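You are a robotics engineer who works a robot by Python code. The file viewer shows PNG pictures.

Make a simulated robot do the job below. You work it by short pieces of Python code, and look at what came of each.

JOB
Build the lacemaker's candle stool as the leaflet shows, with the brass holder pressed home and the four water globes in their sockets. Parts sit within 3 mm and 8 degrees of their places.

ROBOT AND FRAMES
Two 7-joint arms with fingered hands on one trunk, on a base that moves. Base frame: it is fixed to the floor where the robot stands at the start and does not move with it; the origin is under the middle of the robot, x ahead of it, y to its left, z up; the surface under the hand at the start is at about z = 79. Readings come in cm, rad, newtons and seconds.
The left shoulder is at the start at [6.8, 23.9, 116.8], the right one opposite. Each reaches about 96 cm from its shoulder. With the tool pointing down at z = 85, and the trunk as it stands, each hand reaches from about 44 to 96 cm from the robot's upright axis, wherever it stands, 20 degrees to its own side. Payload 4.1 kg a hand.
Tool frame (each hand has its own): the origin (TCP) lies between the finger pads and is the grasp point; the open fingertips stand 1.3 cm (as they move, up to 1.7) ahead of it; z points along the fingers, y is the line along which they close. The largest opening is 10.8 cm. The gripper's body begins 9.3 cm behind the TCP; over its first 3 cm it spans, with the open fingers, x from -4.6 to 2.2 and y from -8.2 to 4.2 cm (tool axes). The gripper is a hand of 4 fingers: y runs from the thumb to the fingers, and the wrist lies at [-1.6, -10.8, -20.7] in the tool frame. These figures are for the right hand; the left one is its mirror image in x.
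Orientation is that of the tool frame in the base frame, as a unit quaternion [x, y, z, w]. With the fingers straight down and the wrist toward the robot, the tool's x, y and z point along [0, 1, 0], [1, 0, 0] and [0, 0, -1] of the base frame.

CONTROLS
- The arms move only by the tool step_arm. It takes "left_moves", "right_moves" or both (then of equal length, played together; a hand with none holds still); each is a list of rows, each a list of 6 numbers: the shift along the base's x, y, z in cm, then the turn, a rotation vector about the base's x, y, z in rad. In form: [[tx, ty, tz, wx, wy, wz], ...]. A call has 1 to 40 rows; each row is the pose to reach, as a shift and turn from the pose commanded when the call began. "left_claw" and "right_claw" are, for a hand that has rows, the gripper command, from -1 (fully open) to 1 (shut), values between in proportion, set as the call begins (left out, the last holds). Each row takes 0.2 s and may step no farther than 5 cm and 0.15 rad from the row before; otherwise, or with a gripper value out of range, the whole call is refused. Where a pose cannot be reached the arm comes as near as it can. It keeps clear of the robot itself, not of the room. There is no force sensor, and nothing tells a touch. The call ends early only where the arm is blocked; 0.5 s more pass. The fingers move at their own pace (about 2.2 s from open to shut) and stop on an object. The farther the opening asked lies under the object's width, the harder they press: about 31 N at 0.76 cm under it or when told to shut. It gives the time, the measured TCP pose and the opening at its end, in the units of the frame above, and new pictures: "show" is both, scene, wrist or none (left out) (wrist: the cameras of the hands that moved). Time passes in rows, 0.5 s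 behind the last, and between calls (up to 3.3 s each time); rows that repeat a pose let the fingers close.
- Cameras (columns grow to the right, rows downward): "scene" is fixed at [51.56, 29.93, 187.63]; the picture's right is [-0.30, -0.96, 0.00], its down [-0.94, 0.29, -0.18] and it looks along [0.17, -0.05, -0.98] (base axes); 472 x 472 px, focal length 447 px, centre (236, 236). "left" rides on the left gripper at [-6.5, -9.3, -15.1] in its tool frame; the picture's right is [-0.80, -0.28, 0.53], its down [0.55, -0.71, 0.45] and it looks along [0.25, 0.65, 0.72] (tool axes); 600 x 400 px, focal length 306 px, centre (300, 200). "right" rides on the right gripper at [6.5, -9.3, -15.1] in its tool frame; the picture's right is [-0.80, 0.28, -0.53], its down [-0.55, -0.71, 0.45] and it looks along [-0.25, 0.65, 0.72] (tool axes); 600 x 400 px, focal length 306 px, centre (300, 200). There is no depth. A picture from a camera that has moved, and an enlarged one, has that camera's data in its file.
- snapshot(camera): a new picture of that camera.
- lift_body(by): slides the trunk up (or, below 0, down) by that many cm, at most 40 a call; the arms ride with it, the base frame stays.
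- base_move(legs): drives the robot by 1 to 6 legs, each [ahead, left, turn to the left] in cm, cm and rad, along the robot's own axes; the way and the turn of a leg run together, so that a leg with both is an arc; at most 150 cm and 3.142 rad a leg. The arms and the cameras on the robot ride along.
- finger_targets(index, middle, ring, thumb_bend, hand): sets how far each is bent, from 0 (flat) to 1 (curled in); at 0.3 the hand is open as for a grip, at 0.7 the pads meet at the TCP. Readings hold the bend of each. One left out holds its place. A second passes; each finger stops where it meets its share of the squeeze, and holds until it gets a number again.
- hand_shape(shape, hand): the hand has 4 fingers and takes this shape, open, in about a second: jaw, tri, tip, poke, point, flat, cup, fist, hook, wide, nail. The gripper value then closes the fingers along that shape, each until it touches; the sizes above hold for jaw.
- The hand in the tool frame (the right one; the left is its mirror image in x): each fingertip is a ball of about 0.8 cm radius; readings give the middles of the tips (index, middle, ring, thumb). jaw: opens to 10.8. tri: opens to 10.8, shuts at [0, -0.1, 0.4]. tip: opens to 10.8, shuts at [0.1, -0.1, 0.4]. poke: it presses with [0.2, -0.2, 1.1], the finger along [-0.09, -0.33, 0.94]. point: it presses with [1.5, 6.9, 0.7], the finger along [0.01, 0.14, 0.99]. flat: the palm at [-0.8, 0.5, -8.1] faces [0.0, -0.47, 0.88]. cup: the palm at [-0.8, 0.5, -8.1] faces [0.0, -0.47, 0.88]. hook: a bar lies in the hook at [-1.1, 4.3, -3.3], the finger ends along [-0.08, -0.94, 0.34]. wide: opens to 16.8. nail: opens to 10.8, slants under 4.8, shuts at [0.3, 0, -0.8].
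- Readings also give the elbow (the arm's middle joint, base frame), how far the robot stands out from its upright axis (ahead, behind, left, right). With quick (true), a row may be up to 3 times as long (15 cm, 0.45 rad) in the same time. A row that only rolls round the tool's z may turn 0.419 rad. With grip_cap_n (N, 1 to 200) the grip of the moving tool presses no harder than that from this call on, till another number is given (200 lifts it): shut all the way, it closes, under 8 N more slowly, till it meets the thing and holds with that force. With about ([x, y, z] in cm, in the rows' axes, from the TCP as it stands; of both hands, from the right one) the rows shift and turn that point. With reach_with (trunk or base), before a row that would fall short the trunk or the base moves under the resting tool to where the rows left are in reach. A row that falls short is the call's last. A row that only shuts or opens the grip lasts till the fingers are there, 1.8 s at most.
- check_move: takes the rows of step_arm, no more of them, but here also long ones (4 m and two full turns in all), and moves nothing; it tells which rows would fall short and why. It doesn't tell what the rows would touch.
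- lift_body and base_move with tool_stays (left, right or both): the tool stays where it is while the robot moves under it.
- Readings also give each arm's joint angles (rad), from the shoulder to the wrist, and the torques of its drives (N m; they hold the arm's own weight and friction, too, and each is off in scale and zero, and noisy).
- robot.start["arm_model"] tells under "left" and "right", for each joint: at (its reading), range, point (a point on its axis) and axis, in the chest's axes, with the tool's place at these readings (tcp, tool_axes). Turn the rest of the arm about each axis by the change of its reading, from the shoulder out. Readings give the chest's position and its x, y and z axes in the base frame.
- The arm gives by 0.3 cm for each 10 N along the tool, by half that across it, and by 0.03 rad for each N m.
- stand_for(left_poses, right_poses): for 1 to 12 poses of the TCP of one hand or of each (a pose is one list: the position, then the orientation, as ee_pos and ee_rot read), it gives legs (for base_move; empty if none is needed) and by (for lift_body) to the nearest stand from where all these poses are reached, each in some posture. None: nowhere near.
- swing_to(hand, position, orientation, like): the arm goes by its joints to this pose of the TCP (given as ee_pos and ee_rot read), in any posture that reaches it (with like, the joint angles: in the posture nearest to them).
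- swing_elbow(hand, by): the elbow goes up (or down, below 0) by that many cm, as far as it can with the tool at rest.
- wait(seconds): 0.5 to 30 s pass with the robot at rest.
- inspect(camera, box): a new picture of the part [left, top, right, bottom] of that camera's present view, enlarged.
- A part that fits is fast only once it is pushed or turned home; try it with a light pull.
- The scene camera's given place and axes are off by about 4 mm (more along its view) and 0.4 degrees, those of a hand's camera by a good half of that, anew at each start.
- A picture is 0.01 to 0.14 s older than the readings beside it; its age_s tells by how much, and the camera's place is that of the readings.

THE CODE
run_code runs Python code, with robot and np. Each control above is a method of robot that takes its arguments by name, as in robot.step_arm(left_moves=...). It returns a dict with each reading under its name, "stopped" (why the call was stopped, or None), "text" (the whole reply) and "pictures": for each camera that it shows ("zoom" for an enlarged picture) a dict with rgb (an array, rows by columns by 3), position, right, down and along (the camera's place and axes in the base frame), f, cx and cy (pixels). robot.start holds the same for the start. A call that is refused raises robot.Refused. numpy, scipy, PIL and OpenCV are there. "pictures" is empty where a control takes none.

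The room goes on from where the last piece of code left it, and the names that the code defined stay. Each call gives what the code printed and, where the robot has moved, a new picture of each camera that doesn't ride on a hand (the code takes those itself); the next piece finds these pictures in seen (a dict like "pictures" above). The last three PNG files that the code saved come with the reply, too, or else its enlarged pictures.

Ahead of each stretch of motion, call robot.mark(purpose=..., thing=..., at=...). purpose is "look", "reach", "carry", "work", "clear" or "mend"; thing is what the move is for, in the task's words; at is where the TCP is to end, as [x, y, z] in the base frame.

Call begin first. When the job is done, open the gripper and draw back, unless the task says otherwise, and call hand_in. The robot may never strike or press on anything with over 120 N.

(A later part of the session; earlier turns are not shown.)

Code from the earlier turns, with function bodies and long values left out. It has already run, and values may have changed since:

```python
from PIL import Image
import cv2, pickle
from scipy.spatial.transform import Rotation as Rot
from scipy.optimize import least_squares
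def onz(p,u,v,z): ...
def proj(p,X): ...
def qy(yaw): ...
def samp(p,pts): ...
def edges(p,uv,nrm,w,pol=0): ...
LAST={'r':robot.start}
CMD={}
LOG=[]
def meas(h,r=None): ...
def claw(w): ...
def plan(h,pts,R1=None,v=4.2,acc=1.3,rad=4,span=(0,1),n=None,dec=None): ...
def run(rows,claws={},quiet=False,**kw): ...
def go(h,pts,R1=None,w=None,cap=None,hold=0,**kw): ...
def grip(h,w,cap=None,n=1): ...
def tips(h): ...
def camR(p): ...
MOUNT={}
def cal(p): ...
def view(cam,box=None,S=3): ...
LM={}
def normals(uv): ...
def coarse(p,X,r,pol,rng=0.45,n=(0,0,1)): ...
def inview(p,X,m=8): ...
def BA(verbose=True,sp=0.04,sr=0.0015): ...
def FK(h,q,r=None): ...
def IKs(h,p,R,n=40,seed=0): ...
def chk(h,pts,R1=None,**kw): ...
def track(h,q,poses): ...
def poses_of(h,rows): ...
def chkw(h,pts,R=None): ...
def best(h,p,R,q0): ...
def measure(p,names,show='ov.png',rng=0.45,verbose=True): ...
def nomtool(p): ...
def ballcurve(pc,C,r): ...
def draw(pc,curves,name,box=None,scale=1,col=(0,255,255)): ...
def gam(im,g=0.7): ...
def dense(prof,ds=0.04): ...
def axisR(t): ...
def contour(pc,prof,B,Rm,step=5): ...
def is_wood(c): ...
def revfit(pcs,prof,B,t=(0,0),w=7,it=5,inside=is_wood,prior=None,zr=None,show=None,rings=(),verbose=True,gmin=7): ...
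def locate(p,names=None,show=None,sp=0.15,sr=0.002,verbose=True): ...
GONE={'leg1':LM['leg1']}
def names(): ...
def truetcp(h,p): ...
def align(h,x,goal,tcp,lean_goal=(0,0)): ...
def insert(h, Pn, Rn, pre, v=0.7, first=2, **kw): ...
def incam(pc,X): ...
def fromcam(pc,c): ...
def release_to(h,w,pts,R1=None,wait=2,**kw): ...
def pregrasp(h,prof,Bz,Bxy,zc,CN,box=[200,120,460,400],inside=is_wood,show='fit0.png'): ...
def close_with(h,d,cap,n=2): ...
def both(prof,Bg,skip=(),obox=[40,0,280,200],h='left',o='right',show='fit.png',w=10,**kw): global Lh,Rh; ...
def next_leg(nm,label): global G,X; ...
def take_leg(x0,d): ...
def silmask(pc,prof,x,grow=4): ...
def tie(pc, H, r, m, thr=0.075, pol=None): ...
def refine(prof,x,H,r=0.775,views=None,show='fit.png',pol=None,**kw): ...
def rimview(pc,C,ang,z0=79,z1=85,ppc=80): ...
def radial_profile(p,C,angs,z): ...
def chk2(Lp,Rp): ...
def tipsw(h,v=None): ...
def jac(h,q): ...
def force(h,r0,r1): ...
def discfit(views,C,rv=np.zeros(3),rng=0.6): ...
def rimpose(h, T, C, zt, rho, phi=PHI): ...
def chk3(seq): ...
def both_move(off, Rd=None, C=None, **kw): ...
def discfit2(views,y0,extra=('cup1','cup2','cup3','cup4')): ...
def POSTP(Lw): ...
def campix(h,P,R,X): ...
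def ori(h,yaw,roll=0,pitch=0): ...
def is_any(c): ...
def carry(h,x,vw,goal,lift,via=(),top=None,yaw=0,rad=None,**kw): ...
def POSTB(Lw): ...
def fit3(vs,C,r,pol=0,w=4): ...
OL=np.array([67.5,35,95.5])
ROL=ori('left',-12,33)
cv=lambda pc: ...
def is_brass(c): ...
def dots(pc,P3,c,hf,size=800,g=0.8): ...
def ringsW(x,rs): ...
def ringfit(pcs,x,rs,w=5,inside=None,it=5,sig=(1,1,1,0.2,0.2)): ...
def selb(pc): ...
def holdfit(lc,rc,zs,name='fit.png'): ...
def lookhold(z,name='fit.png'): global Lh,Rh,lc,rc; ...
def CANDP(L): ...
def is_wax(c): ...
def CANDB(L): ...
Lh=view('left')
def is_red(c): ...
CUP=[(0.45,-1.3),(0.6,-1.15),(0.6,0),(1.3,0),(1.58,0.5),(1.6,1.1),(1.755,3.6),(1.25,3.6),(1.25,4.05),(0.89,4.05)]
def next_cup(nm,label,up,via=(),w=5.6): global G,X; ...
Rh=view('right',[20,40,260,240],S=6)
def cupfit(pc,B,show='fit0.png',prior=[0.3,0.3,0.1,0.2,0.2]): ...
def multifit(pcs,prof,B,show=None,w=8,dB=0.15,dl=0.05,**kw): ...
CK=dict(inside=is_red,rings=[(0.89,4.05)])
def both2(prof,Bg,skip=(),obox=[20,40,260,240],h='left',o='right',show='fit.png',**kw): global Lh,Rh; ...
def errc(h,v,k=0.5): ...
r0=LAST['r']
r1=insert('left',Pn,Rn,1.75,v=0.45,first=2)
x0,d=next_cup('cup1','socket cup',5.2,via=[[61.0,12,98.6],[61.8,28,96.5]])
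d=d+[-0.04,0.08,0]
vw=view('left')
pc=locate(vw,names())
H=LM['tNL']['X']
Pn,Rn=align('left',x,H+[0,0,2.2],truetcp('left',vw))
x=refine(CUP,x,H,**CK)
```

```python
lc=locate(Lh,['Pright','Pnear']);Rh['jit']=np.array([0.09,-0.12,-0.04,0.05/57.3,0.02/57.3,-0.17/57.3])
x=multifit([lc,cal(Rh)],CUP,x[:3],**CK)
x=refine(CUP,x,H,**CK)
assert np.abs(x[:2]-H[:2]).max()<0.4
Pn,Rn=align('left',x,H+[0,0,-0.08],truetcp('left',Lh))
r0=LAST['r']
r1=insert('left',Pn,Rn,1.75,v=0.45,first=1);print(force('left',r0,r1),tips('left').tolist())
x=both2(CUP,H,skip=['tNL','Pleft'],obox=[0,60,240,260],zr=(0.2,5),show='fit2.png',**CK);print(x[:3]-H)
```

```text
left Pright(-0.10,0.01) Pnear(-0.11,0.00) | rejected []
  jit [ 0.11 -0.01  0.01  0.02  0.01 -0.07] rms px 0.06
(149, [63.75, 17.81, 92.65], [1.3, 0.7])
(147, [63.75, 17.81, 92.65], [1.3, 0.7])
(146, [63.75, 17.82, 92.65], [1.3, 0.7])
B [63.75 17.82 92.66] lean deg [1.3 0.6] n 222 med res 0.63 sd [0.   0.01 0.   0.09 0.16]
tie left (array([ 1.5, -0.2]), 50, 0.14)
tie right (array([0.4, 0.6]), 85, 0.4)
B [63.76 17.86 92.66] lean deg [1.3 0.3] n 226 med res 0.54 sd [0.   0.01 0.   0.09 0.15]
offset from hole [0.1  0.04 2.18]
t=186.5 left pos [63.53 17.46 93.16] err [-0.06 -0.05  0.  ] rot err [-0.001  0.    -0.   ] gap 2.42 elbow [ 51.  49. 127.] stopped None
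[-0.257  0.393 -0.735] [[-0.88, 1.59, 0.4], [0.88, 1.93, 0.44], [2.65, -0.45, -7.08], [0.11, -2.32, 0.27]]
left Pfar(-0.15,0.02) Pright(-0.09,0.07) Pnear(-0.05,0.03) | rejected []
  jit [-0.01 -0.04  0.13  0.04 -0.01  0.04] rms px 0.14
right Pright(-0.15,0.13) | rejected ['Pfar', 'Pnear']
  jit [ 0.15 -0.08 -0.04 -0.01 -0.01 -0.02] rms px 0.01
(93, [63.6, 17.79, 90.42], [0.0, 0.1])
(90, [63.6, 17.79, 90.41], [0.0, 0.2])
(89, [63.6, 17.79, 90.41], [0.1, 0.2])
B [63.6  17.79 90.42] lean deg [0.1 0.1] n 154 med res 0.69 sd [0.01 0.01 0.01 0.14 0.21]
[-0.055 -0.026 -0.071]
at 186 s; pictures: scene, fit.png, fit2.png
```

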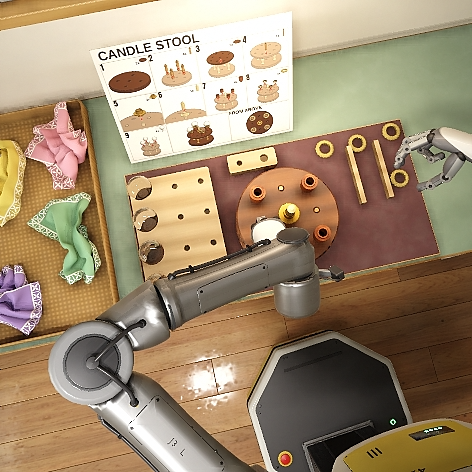

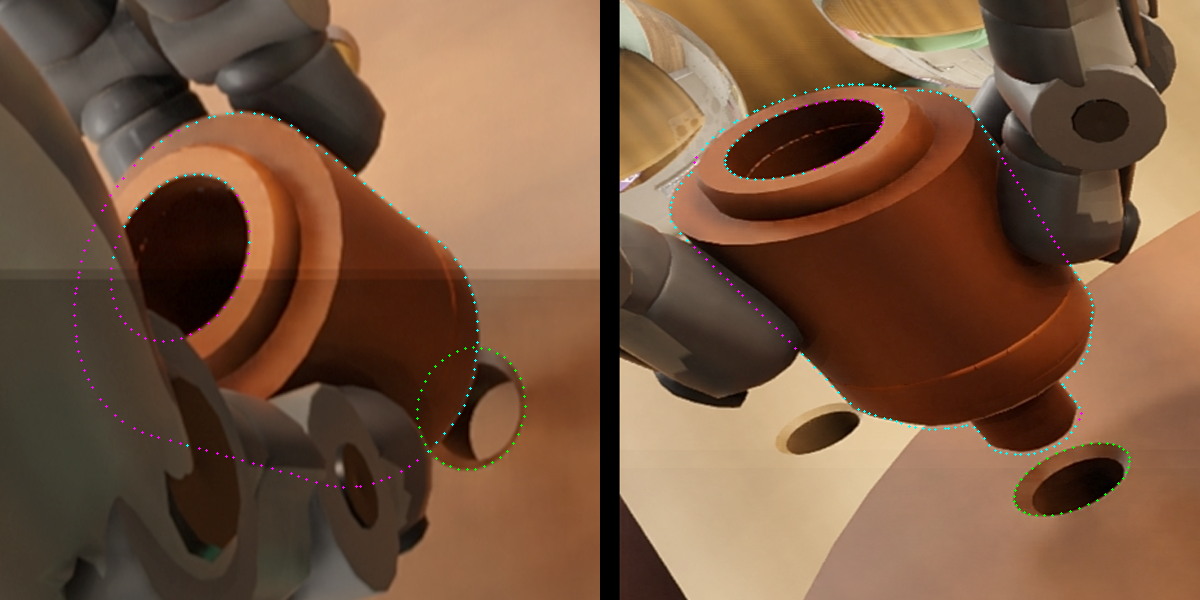

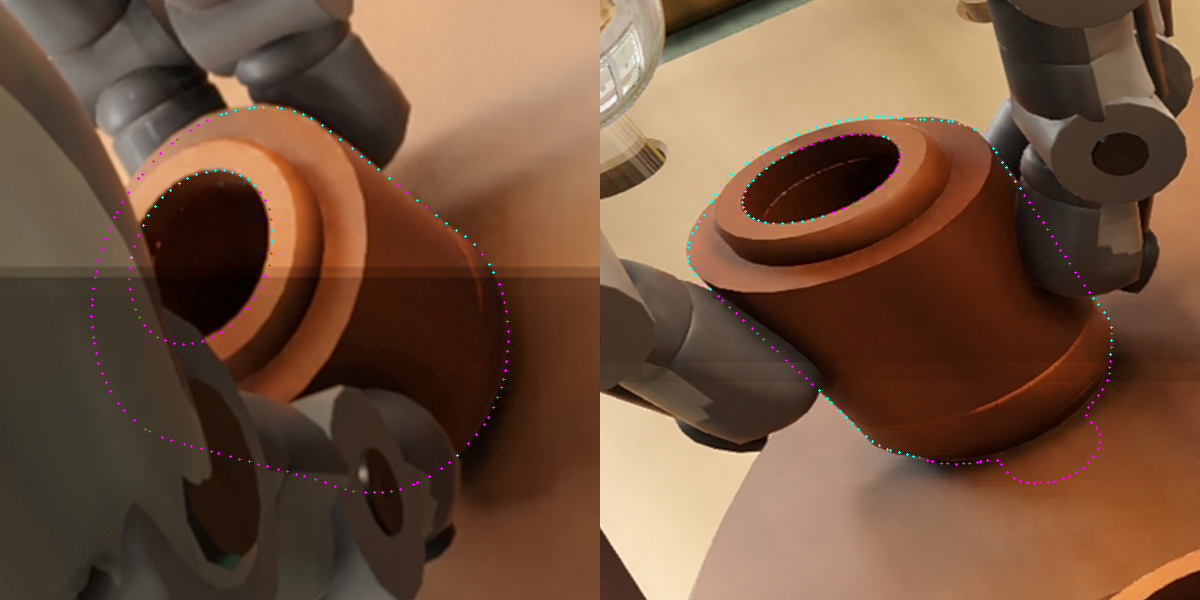

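```python
GONE['tNL']=1
Sv=view('scene',[300,110,420,215],S=6);Sc=cal(Sv)
Image.fromarray(cv2.resize(Sv['rgb'],None,fx=1.5,fy=1.5,interpolation=cv2.INTER_CUBIC)).save('s.png')
Rv=view('right',S=3);Rv['jit']=np.array([0.09,-0.12,-0.04,0.05/57.3,0.02/57.3,-0.17/57.3]);Rc=cal(Rv)
Image.fromarray(cv2.resize(Rv['rgb'],(1350,900),interpolation=cv2.INTER_AREA)).save('r.png')
print(MOUNT)
```

```text
{'scene': array([ 0.411, -0.07 , -0.025, -0.001,  0.005,  0.004]), 'right': array([-0.149, -0.093, -0.386,  0.001,  0.006, -0.001]), 'left': array([ 0.028, -0.054,  0.224, -0.002,  0.001, -0.004])}
at 186 s; pictures: s.png, r.png
```

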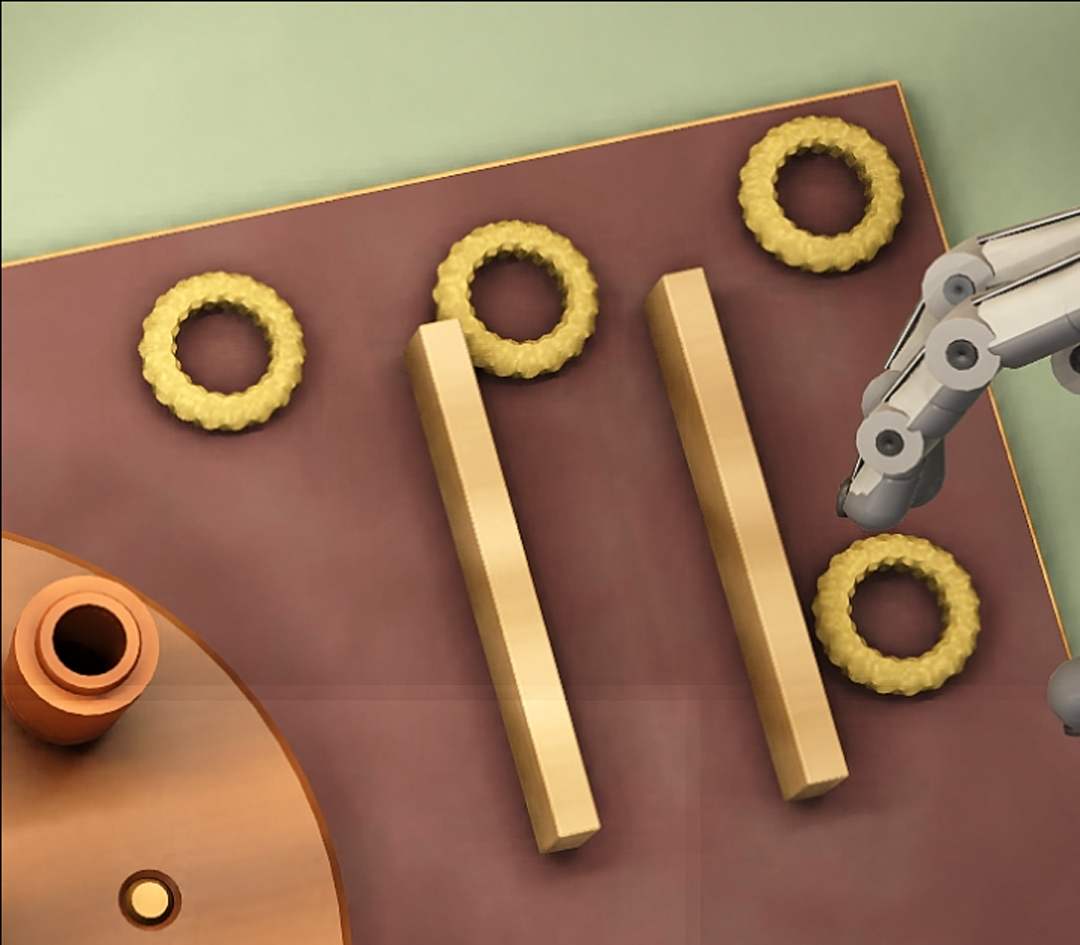

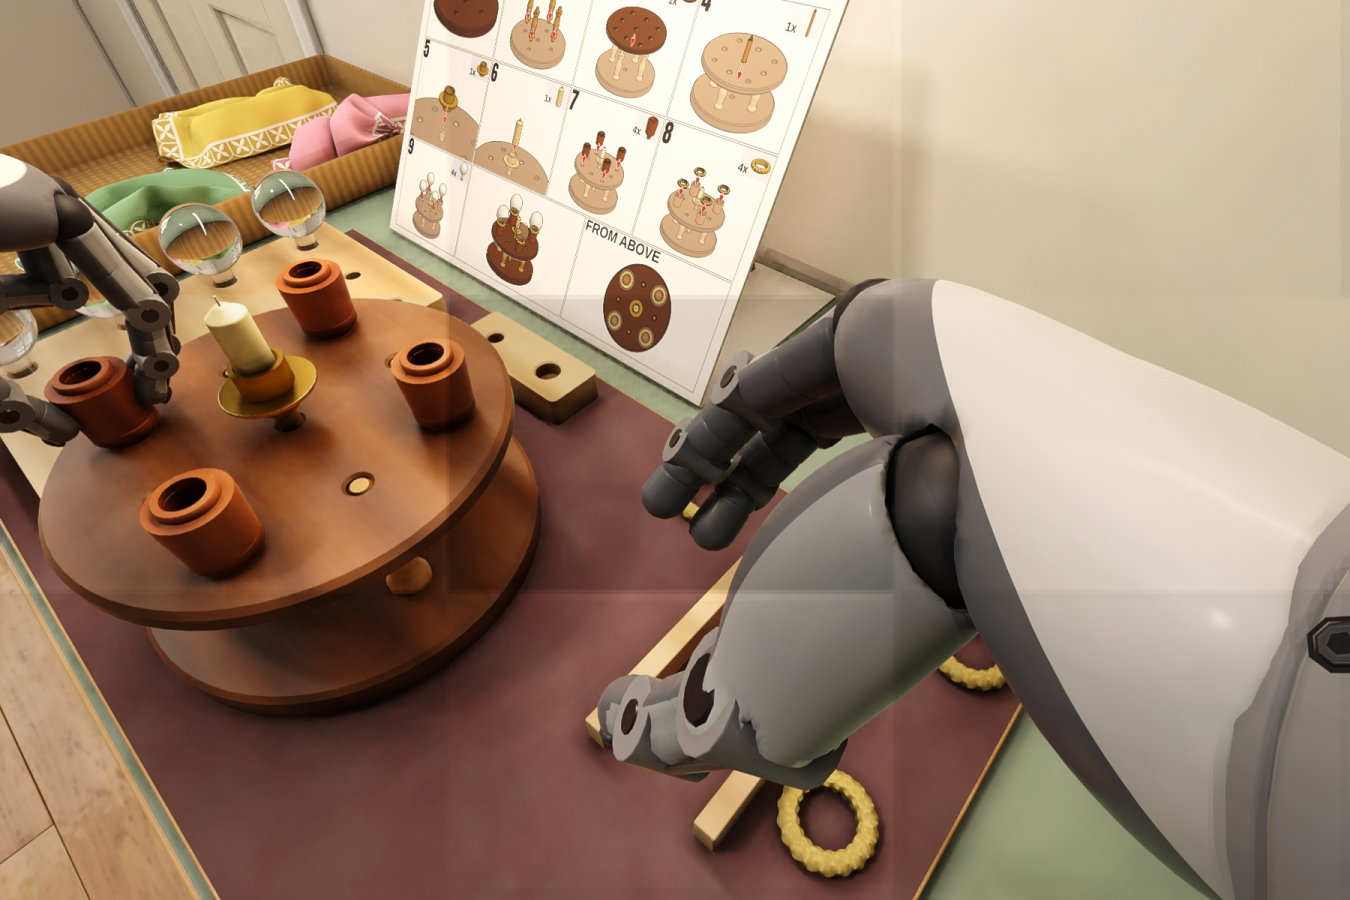

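```python
Rz=view('right',[330,325,410,400],S=6);Rz['jit']=Rv['jit'];Rzc=cal(Rz)
def is_straw(c): return (c[...,0]>90)&(c[...,1]>0.72*c[...,0])&(c[...,2]<0.62*c[...,1])
def toruscurves(pc,C,Rm,Rmaj,rmin,N=72):
    # outer and inner silhouette points of a torus (local coords) and 2D normals pointing out of the body
    o=Rm.T@(np.array(pc['position'])-C);t=np.linspace(0,2*np.pi,N,endpoint=False)
    er=np.stack([np.cos(t),np.sin(t),0*t],1);c=Rmaj*er;v=o-c;a=(v*er).sum(1);b=v[:,2];D=np.hypot(a,b);ph=np.arctan2(b,a);al=np.arccos(np.clip(rmin/D,-1,1));Ms=[];Ns=[]
    for s in(-1,1):
        an=ph+s*al*np.sign(b);n=np.cos(an)[:,None]*er+np.sin(an)[:,None]*np.array([0,0,1.]);Ms.append(c+rmin*n);Ns.append(n)
    M=np.vstack(Ms);n=np.vstack(Ns);W=M@Rm.T+C
    uv=proj(pc,W);nr=proj(pc,W+0.02*n@Rm.T)-uv;nr/=np.linalg.norm(nr,axis=1)[:,None]
    return M,nr
def torusfit(pcs,C,t=(0,0),dims=(1.8,0.47),w=8,it=6,prior=[2,2,2,0.3,0.3],fitdims=False,show=None,inside=is_straw,verbose=True):
    x=np.r_[np.array(C,float),t,dims];x0=x.copy();sig=np.r_[prior,[0.5,0.5] if fitdims else [1e-4,1e-4]]
    for pc in pcs: samp(pc,np.zeros((1,2)))
    for i in range(it):
        data=[]
        for pc in pcs:
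            Rm=axisR(x[3:5]);M,nr=toruscurves(pc,x[:3],Rm,x[5],x[6]);uv=proj(pc,M@Rm.T+x[:3]);H_,W_=pc['rgb'].shape[:2]
            e,G=edges(pc,uv,nr,max(w*0.7**i,3.0))
            ok=(uv[:,0]>4)&(uv[:,1]>4)&(uv[:,0]<W_-4)&(uv[:,1]<H_-4)&inside(samp(pc,e-2.5*nr))&~inside(samp(pc,e+3.5*nr))
            if 'mask' in pc: ok&=pc['mask'](uv)
            data.append((pc,nr,e,np.clip((G-3)/7,0,1)*ok))
        def f(x):
            Rm=axisR(x[3:5]);return np.concatenate([Wt*((proj(pc,toruscurves(pc,x[:3],Rm,x[5],x[6])[0]@Rm.T+x[:3])-e)*nr).sum(1) for pc,nr,e,Wt in data])
        def g(x):
            r=f(x);s=max(3.0*0.7**i,1.5);return np.r_[np.sign(r)*s*np.sqrt(np.log1p((r/s)**2)),(x-x0)/sig]
        res=least_squares(g,x,x_scale=[1,1,1,.2,.2,1,1]);x=res.x
    r=f(x);Wall=np.concatenate([d_[3] for d_ in data]);cov=np.linalg.inv(res.jac.T@res.jac)
    if verbose: print('C',np.round(x[:3],2),'lean',np.round(np.degrees(x[3:5]),1),'dims',np.round(x[5:],3),'n',int((Wall>0.5).sum()),'med %.2f'%np.median(np.abs(r[Wall>0.5])),'sd',np.round(np.sqrt(np.diag(cov))[:5]*[1,1,1,57,57],2))
    if show:
        tiles=[]
        for pc,nr,e,Wt in data:
            Rm=axisR(x[3:5]);uv=proj(pc,toruscurves(pc,x[:3],Rm,x[5],x[6])[0]@Rm.T+x[:3]);c=(uv.min(0)+uv.max(0))/2;hf=(uv.max(0)-uv.min(0)).max()/2*1.5+10;sc=300/hf
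            im=gam(cv2.warpAffine(pc['rgb'],np.array([[sc,0,300-c[0]*sc+0.5*sc-0.5],[0,sc,300-c[1]*sc+0.5*sc-0.5]]),(600,600),flags=cv2.INTER_CUBIC),0.9)
            for q,ww in zip((uv-c)*sc+299.5,Wt): cv2.circle(im,(int(round(q[0])),int(round(q[1]))),1,(0,255,255) if ww>0.5 else (255,0,255),-1)
            tiles.append(im)
        Image.fromarray(np.hstack(tiles)).save(show)
    return x
RG={}
for k,(uu,vv) in dict(r1=(222,350),r2=(516,299),r3=(821,194),r4=(897,614)).items():
    C=onz(Sc,uu/1.5,vv/1.5,80.37);RG[k]=torusfit([Sc],C,prior=[1,1,0.01,1e-3,1e-3],fitdims=True)
xr=torusfit([Sc,Rzc],RG['r4'][:3],prior=[1,1,1,1e-3,1e-3],fitdims=True,w=12,show='fit.png')
for nm,cs in dict(rail1=[(420,325),(459,319),(599,828),(557,838)],rail2=[(664,274),(703,268),(847,776),(805,786)]).items():
    print(nm,[np.round(onz(Sc,a/1.5,b/1.5,81.9),2).tolist() for a,b in cs])
print('rail feet',[np.round(onz(Sc,a/1.5,b/1.5,79.9),2).tolist() for a,b in [(404,348),(541,853),(644,305),(785,800)]])
```

```text
C [84.42 -4.84 80.37] lean [ 0. -0.] dims [1.828 0.43 ] n 141 med 0.74 sd [0.01 0.01 0.01 0.06 0.06]
C [ 83.4  -13.27  80.37] lean [ 0. -0.] dims [1.821 0.422] n 136 med 0.76 sd [0.01 0.01 0.01 0.06 0.06]
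C [ 83.75 -22.59  80.37] lean [0. 0.] dims [1.831 0.428] n 139 med 0.78 sd [0.01 0.01 0.01 0.06 0.06]
C [ 71.54 -20.16  80.37] lean [ 0. -0.] dims [1.833 0.428] n 141 med 0.98 sd [0.01 0.01 0.01 0.06 0.06]
C [ 71.52 -20.14  80.39] lean [0. 0.] dims [1.824 0.436] n 237 med 1.00 sd [0.01 0.   0.01 0.06 0.06]
rail1 [[82.97, -9.8, 81.9], [82.81, -10.89, 81.9], [68.01, -9.51, 81.9], [68.08, -8.32, 81.9]]
rail2 [[82.35, -16.79, 81.9], [82.19, -17.89, 81.9], [67.35, -16.45, 81.9], [67.43, -15.26, 81.9]]
rail feet [[83.06, -9.87, 79.9], [68.13, -8.47, 79.9], [82.23, -16.8, 79.9], [67.52, -15.44, 79.9]]
at 186 s; pictures: fit.png
```

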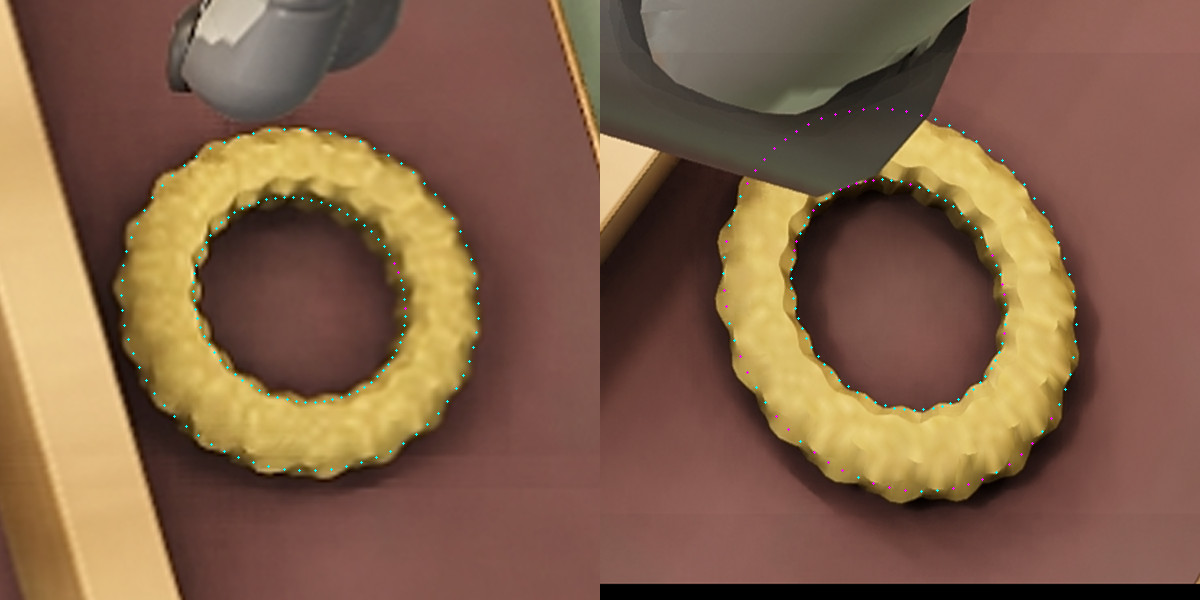

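```python
print(tips('right'),LAST['r']['right_claw'] if 'right_claw' in LAST['r'] else None,[k for k in LAST['r'] if k.startswith('right')])
T=[(np.array(l['right_fingertips']),l.get('right_gap',l.get('right_opening'))) for l in LOG[-25:] if 'right_fingertips' in l]
print(np.mean([t for t,g in T],0),np.std([t for t,g in T],0).mean())
TL=[np.array(l['left_fingertips']) for l in LOG[-30:] if 'left_fingertips' in l and np.array(l['left_fingertips'])[0,1]>3]
print(np.mean(TL,0),len(TL))
Ry=qy(np.radians(-5.6))
RING={k:v[:3].copy() for k,v in RG.items()};RING['r4']=np.array([71.53,-20.15,80.38])
for k in RING: print(k,chk3({'right':[(RING[k]+[0,0,10],Ry),(RING[k]+[0,0,0.8],Ry)]}))
for k in ['tFL','tNL','tFR','tNR']:
    for yw in (0,15):
        print(k,yw,chk3({'right':[([76,-10,101],Ry),(LM[k]['X']+[0,0,10],qy(np.radians(yw))),(LM[k]['X']+[0,0,4.8],qy(np.radians(yw)))],'left':[(CMD['left'][0]+[0,0,5],qy(0)),(OL,ROL),(OL,ROL)]}))
for k in ['tFL','tNL','tFR','tNR']: print(k,campix('left',OL,ROL,LM[k]['X']+[0,0,4]),campix('left',OL,ROL,LM[k]['X']+[0,0,7]))
print(LAST['r']['right_joint angles'],LAST['r']['left_joint angles'])
```

```text
[[ 0.94  3.16  0.49]
 [-0.98  3.11  0.45]
 [-2.76 -0.64 -6.05]
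 [-0.31 -3.18  0.34]] None ['right_ee_pos', 'right_ee_rot', 'right_finger_gap', 'right_shape', 'right_bend', 'right_fingertips', 'right_joint angles', 'right_joint torques', 'right_elbow']
[[ 0.936  2.94   0.479]
 [-0.987  2.909  0.435]
 [-2.759 -0.61  -6.177]
 [-0.268 -3.     0.334]] 0.19112199515057404
[[-0.985  3.59   0.42 ]
 [ 0.965  3.55   0.37 ]
 [ 2.708 -0.72  -5.982]
 [ 0.37  -3.62   0.328]] 4
r1 every row is in reach
r2 every row is in reach
r3 every row is in reach
r4 every row is in reach
tFL 0 every row is in reach
tFL 15 every row is in reach
tNL 0 every row is in reach
tNL 15 every row is in reach
tFR 0 every row is in reach
tFR 15 every row is in reach
tNR 0 every row is in reach
tNR 15 every row is in reach
tFL [430, 127] [441, 98]
tNL [535, 211] [560, 181]
tFR [519, 101] [534, 73]
tNR [636, 168] [668, 138]
[0.813, 1.314, -0.819, 1.731, -1.203, 0.787, -2.923] [1.646, 0.918, -1.573, 2.105, -2.166, 1.312, -1.47]
at 186 s; pictures: scene
```

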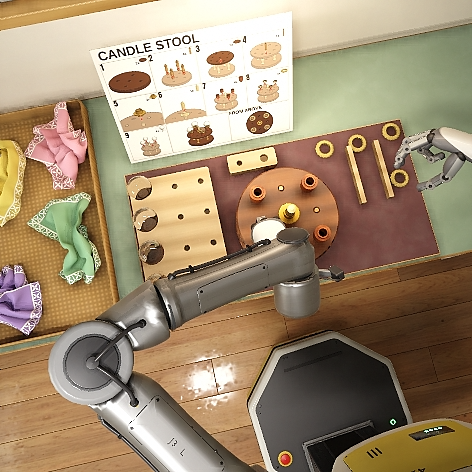

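```python
for P in ([63,36,97],[63,37,99],[64,38,98],[62,36,98]):
  for yw,ro in ((-12,33),(-5,33),(-12,38)):
    R_=ori('left',yw,ro)
    print(P,yw,ro,[campix('left',np.array(P,float),R_,LM[k]['X']+[0,0,5]) for k in ['tFL','tNL','tFR','tNR']],chk3({'left':[(CMD['left'][0]+[0,0,5],qy(0)),(P,R_)]})[:120])
```

```text
[63, 36, 97] -12 33 [[406, 107], [489, 174], [488, 85], [583, 140]] every row is in reach
[63, 36, 97] -5 33 [[431, 114], [512, 191], [524, 98], [624, 164]] every row is in reach
[63, 36, 97] -12 38 [[401, 119], [479, 188], [477, 104], [564, 162]] every row is in reach
[63, 37, 99] -12 33 [[408, 120], [487, 187], [486, 99], [575, 154]] every row is in reach
[63, 37, 99] -5 33 [[433, 129], [509, 204], [521, 112], [615, 178]] every row is in reach
[63, 37, 99] -12 38 [[402, 132], [476, 200], [475, 117], [556, 174]] every row is in reach
[64, 38, 98] -12 33 [[424, 115], [509, 182], [502, 93], [599, 148]] every row is in reach
[64, 38, 98] -5 33 [[450, 124], [534, 201], [540, 106], [642, 174]] every row is in reach
[64, 38, 98] -12 38 [[417, 127], [497, 196], [490, 113], [577, 170]] every row is in reach
[62, 36, 98] -12 33 [[397, 111], [474, 176], [477, 90], [566, 143]] every row is in reach
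[62, 36, 98] -5 33 [[423, 118], [497, 192], [512, 101], [604, 165]] every row is in reach
[62, 36, 98] -12 38 [[392, 122], [465, 189], [467, 108], [548, 164]] every row is in reach
at 186 s; pictures: scene
```

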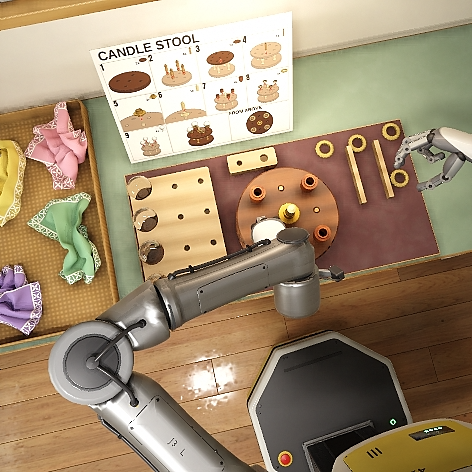

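```python
OL2=np.array([62.,36,98]);ROL2=ori('left',-12,38)
G=RING['r4']+[-0.07,0.12,0];G[2]=81.75
robot.mark(purpose='reach',thing='straw ring',at=list(map(float,G)))
p=CMD['left'][0]
a=[[0.]*6]*2+plan('left',[p+[0,0,5.2],OL2],ROL2,rad=2.0,span=(0.2,1.0))
b=plan('right',[[G[0]-0.3,G[1],92],G],Ry,rad=5,span=(0,0.7),dec=0.6,n=len(a));print(len(a))
t=robot.check_move(left_moves=a,right_moves=b)['text'].split('\n')[0];print(t);assert 'every row' in t
run({'left':a,'right':b},{'left':claw(5.6),'right':claw(5.8)})
print(tips('right').tolist())
vw=view('right');pc=locate(vw,names())
xr=torusfit([pc],RING['r4'],dims=(1.825,0.435),prior=[1,1,0.03,1e-3,1e-3],w=14,show='fit0.png')
Image.fromarray(cv2.resize(vw['rgb'],(1200,800),interpolation=cv2.INTER_AREA)).save('v.png')
print(tipsw('right',vw))
```

```text
13
every row is in reach
t=191.3 left pos [61.99 35.84 98.06] err [-0.01 -0.16  0.06] rot err [ 0.002 -0.     0.004] gap 5.56 elbow [ 26.  67. 104.] stopped None
t=191.3 right pos [ 71.31 -20.12  81.78] err [-0.15 -0.09  0.03] rot err [0.006 0.005 0.001] gap 5.68 elbow [ 41. -46. 112.] stopped None
[[0.85, 3.79, 0.41], [-1.01, 3.69, 0.41], [-2.76, -0.64, -6.05], [-0.48, -3.65, 0.27]]
right  | rejected []
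C [ 71.49 -20.15  80.34] lean [ 0. -0.] dims [1.825 0.435] n 101 med 1.39 sd [0.01 0.01 0.02 0.06 0.06]
[[ 75.162 -19.636  81.352]
 [ 74.884 -21.477  81.343]
 [ 70.44  -22.842  87.819]
 [ 67.629 -20.245  81.529]]
at 191 s; pictures: scene, fit0.png, v.png
```

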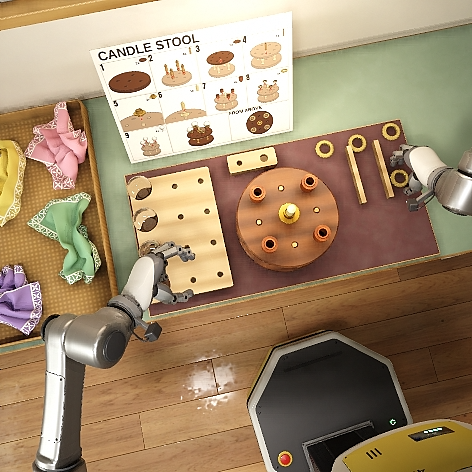

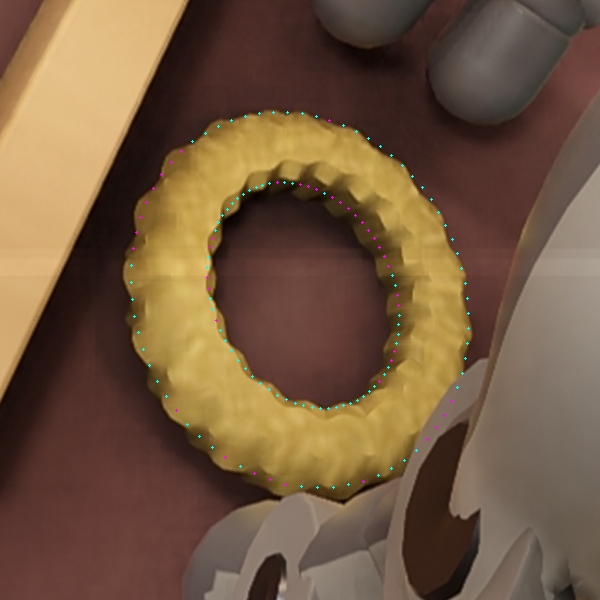

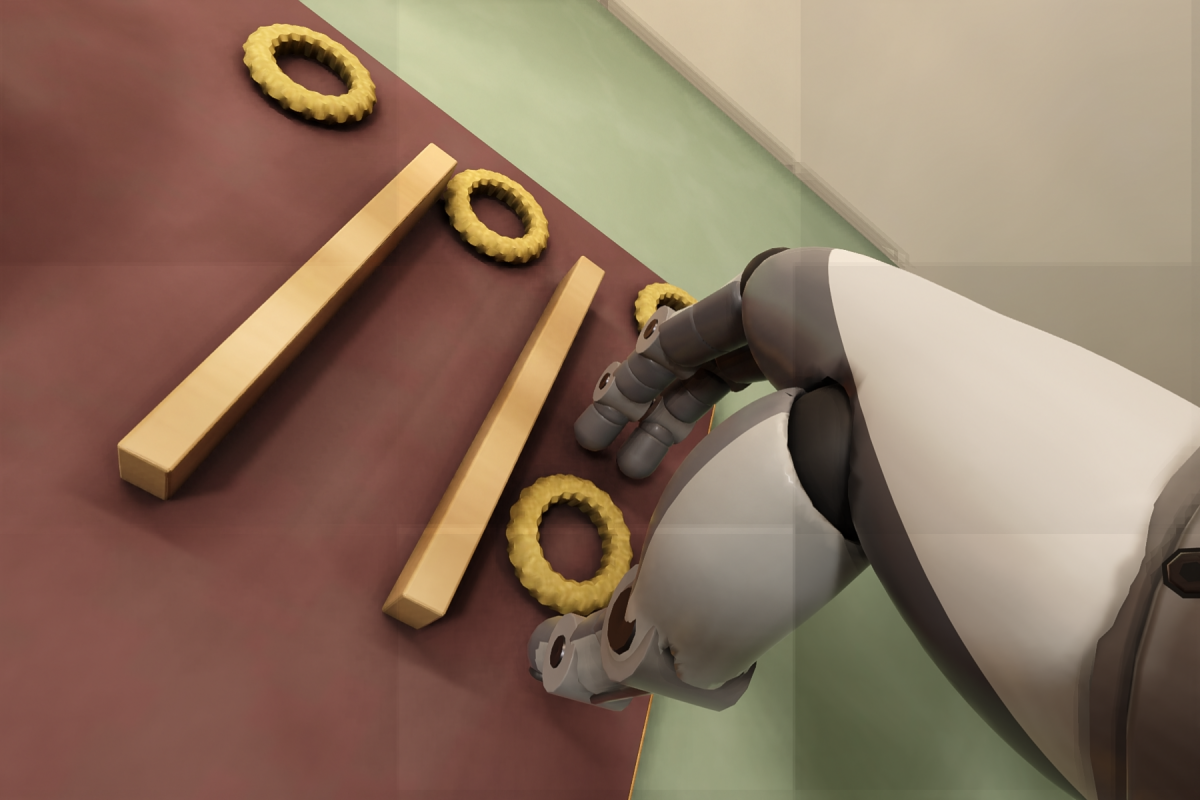

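```python
ax=Ry.apply([1,0,0]);Rg=Rot.from_rotvec(-0.02*ax)*Ry
go('right',[CMD['right'][0]+[0.1,0.17,-0.7]],Rg,n=2)
r0=LAST['r'];print(tipsw('right'))
grip('right',0,6,n=1)
print(tips('right').tolist());print(tipsw('right'))
vw=view('right',[200,170,400,370],S=6);pc=cal(vw)
xr=torusfit([pc],xr[:3],dims=(1.825,0.435),prior=[1,1,0.05,0.1,0.1],w=20,show='fit0.png')
Image.fromarray(gam(vw['rgb'],0.8)).save('v.png')
```

```text
t=192.0 right pos [ 71.45 -19.94  81.24] err [-0.11 -0.08  0.19] rot err [ 0.001  0.006 -0.001] gap 5.7 elbow [ 41. -46. 112.] stopped None
[[ 75.311 -19.469  80.884]
 [ 75.027 -21.31   80.881]
 [ 70.455 -22.619  87.278]
 [ 67.775 -20.057  80.918]]
t=193.5 right pos [ 71.49 -19.93  81.25] err [-0.07 -0.07  0.2 ] rot err [ 0.001  0.006 -0.001] gap 3.56 elbow [ 41. -46. 112.] stopped None
[[0.91, 1.99, 0.44], [-0.86, 2.21, 0.35], [-2.76, -0.64, -6.05], [-0.29, -3.13, 0.27]]
[[ 73.566 -19.222  80.839]
 [ 73.609 -21.005  80.931]
 [ 70.495 -22.609  87.288]
 [ 68.351 -19.909  80.936]]
C [ 71.28 -20.16  80.33] lean [-3.8  4.2] dims [1.825 0.435] n 53 med 1.18 sd [0.02 0.01 0.03 0.3  0.33]
at 194 s; pictures: scene, fit0.png, v.png
```

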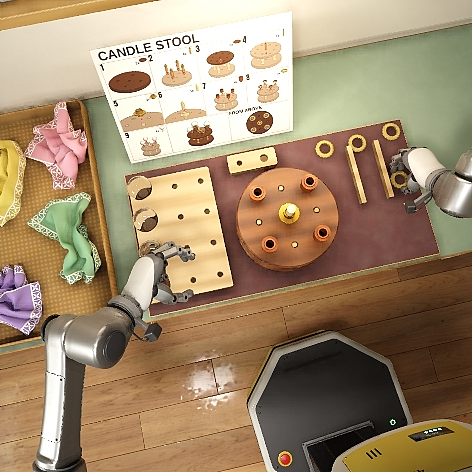

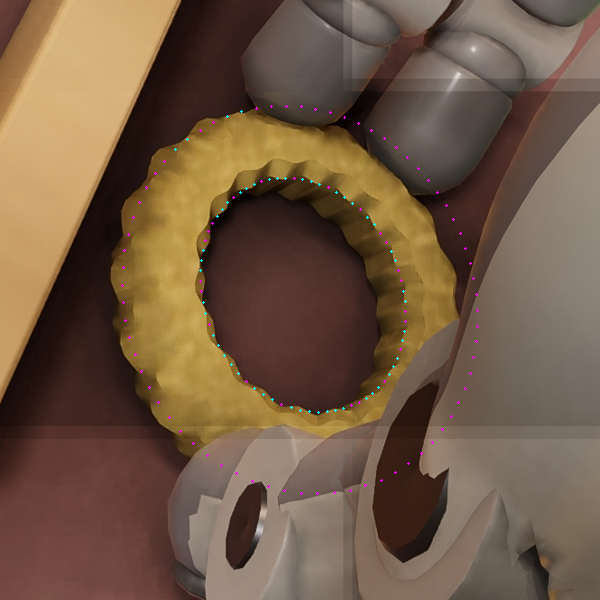

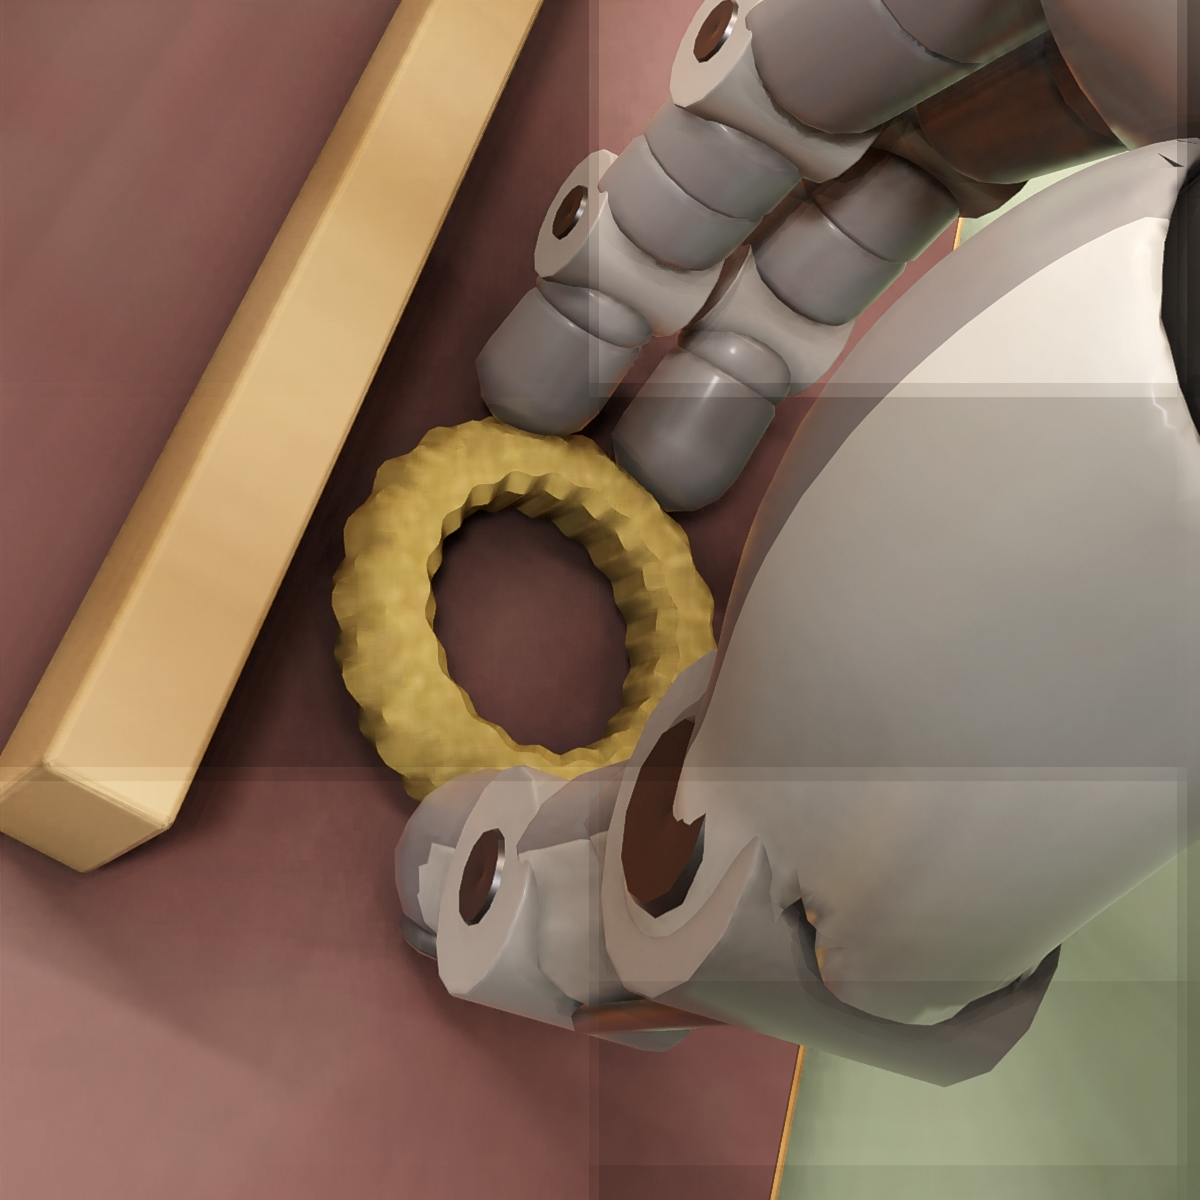

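```python
xr=torusfit([pc],[71.0,-20.05,80.35],dims=(1.825,0.435),prior=[1,1,0.1,0.1,0.1],w=20,it=8,show='fit0.png')
print(LAST['r']['right_bend'])
Ls=view('left',[370,40,600,260],S=6);lc=locate(Ls,names());Image.fromarray(gam(Ls['rgb'],0.8)).save('v.png')
```

```text
C [ 71.14 -20.01  80.4 ] lean [3.7 0.2] dims [1.825 0.435] n 41 med 1.25 sd [0.02 0.02 0.04 0.33 0.3 ]
[0.6, 0.59, 0.95, 0.55]
left Pfar(0.02,-0.12) Pright(0.02,-0.18) Pnear(-0.00,-0.13) Pleft(0.02,-0.10) | rejected []
  jit [ 0.01  0.03 -0.04  0.09 -0.06  0.03] rms px 0.11
at 194 s; pictures: fit0.png, v.png
```

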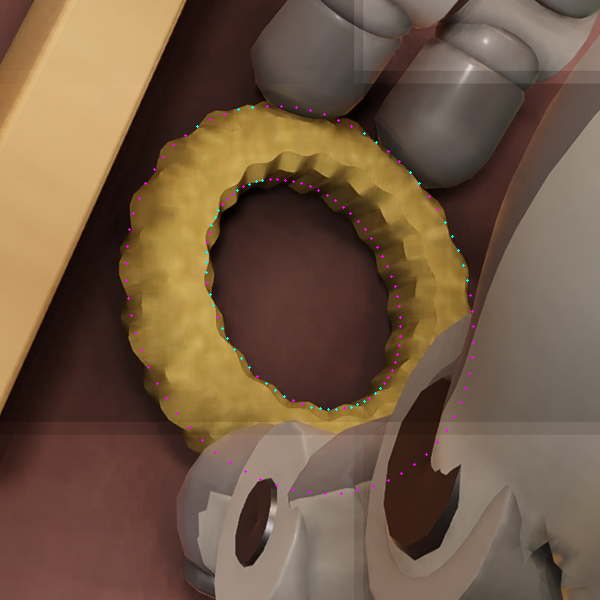

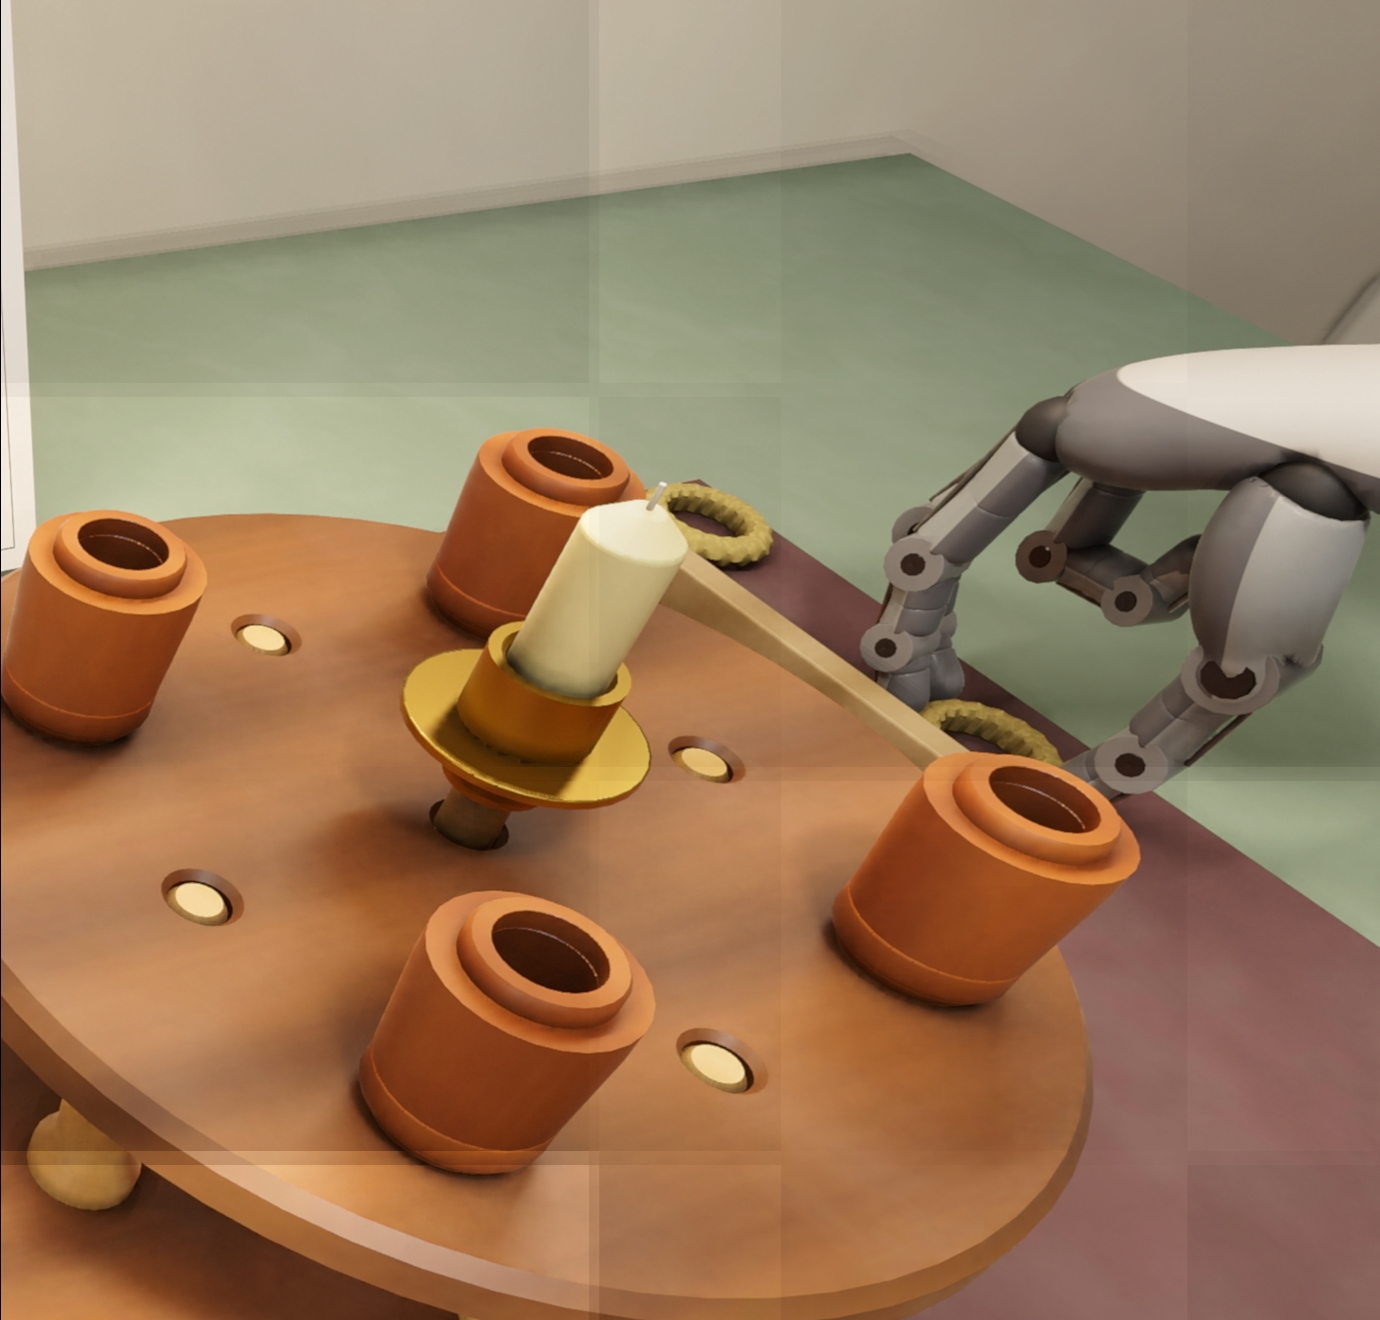

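```python
def is_straw(c): return (c[...,0]>30)&(c[...,1]>0.71*c[...,0])&(c[...,2]<0.62*c[...,1])
SK=dict(dims=(1.825,0.435),inside=is_straw)
CUPS={}
for k in ['tFL','tNL','tFR','tNR']:
    xx,_=revfit([lc],CUP[3:],LM[k]['X'],prior=[1,1,0.02,0.01,0.01],w=6,**CK);CUPS[k]=xx;print(k,np.round(xx[:3]-LM[k]['X'],2))
xr=torusfit([pc],[71.0,-20.05,80.35],prior=[1,1,0.1,0.1,0.1],w=20,it=8,**SK)
cR=camR(pc).T@(xr[:3]-pc['position'])
H=LM['tNL']['X']
robot.mark(purpose='carry',thing='straw ring',at=list(map(float,H+[0.4,0,4.9])))
run({'right':[[0,0,z,0,0,0] for z in (0.5,1.3,2.1,3.0)]})
print(tips('right').tolist())
vw=view('right',[200,170,400,370],S=6);pc=cal(vw)
xr=torusfit([pc],fromcam(pc,cR),prior=[1,1,0.15,0.2,0.2],w=20,it=8,show='fit0.png',**SK)
print(camR(pc).T@(xr[:3]-pc['position']),cR)
```

```text
B [75.06 16.92 90.47] lean deg [ 0.6 -0.7] n 150 med res 0.30 sd [0.02 0.03 0.02 0.17 0.19]
tFL [-0.14  0.18 -0.01]
B [63.55 17.95 90.5 ] lean deg [ 0.4 -0.7] n 194 med res 0.45 sd [0.01 0.02 0.01 0.1  0.14]
tNL [-0.1   0.14  0.02]
B [73.99  5.38 90.47] lean deg [ 0.6 -0.6] n 126 med res 0.25 sd [0.02 0.04 0.02 0.19 0.19]
tFR [-0.13  0.18  0.  ]
B [62.52  6.44 90.48] lean deg [ 0.2 -0.7] n 188 med res 0.26 sd [0.01 0.02 0.01 0.11 0.16]
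tNR [-0.05  0.18  0.01]
C [ 71.08 -19.93  80.54] lean [5.4 1.4] dims [1.825 0.435] n 40 med 1.07 sd [0.02 0.02 0.04 0.3  0.29]
t=194.7 right pos [ 71.55 -19.99  84.13] err [-0.01 -0.13  0.08] rot err [-0.     0.002  0.   ] gap 3.42 elbow [ 40. -46. 113.] stopped None
[[0.91, 1.99, 0.44], [-0.93, 2.16, 0.51], [-2.72, -0.52, -6.82], [-0.16, -2.98, 0.31]]
C [ 71.15 -19.88  83.36] lean [ 4.6 -1.7] dims [1.825 0.435] n 62 med 1.76 sd [0.02 0.01 0.03 0.25 0.25]
[-0.718  4.58  19.251] [-0.659  4.598 19.125]
at 195 s; pictures: scene, fit0.png
```

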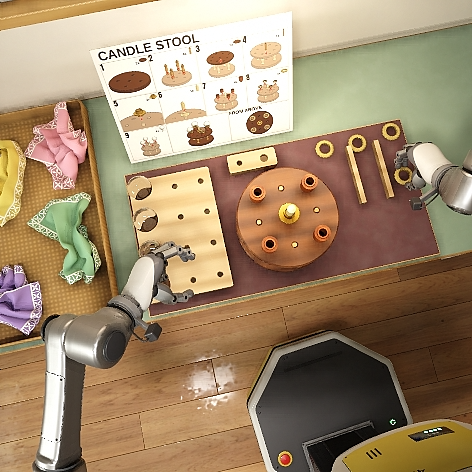

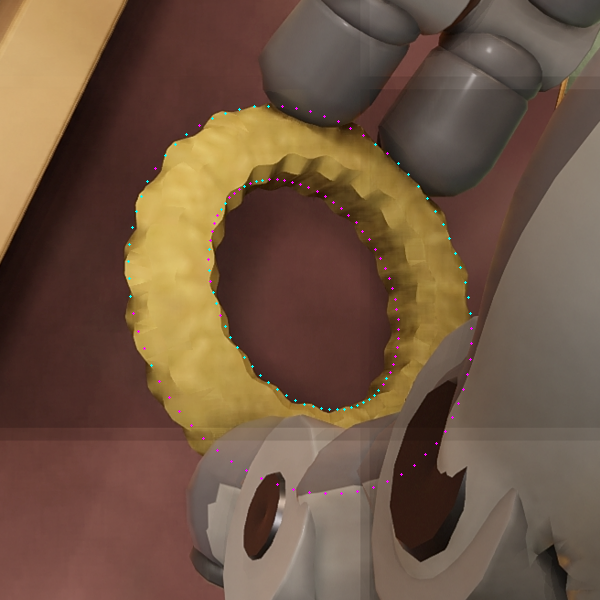

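```python
RZ=np.array([0,0,4.04])
xr0=xr.copy();xr0[3:5]*=0.5
Pn,Rn=align('right',xr0[:5],H+RZ+[0,0,1.6],meas('right')[0]);print(Pn,np.degrees((Rn*qy(0).inv()).as_rotvec()))
p=CMD['right'][0]
pts=[[70.5,-17,97.5],[63.2,2,98.8],[Pn[0]-0.3,Pn[1],98.6],Pn];kw=dict(rad=[7,7,1.6],span=(0.2,0.9),acc=0.8)
t=chk('right',pts,Rn,**kw);print(t);assert 'every row' in t
go('right',pts,Rn,**kw);print(tips('right').tolist())
cR=camR(pc).T@(xr[:3]-pc['position'])
def ringviews():
    global Lh,Rh
    Lh=view('left',[370,40,600,260],S=6);Rh=view('right',[200,170,400,370],S=6)
ringviews()
Image.fromarray(gam(Lh['rgb'],0.8)).save('l.png');Image.fromarray(gam(Rh['rgb'],0.8)).save('r.png')
```

```text
[64.036 17.852 96.833] [-0.809 -3.501 -5.592]
every row is in reach
t=198.6 right pos [63.91 17.82 96.88] err [-0.13 -0.03  0.05] rot err [ 0.004  0.    -0.001] gap 3.31 elbow [ 56. -15. 120.] stopped None
[[1.01, 1.9, 0.39], [-0.92, 2.15, 0.36], [-2.72, -0.52, -6.82], [-0.19, -2.74, 0.34]]
at 199 s; pictures: scene, l.png, r.png
```

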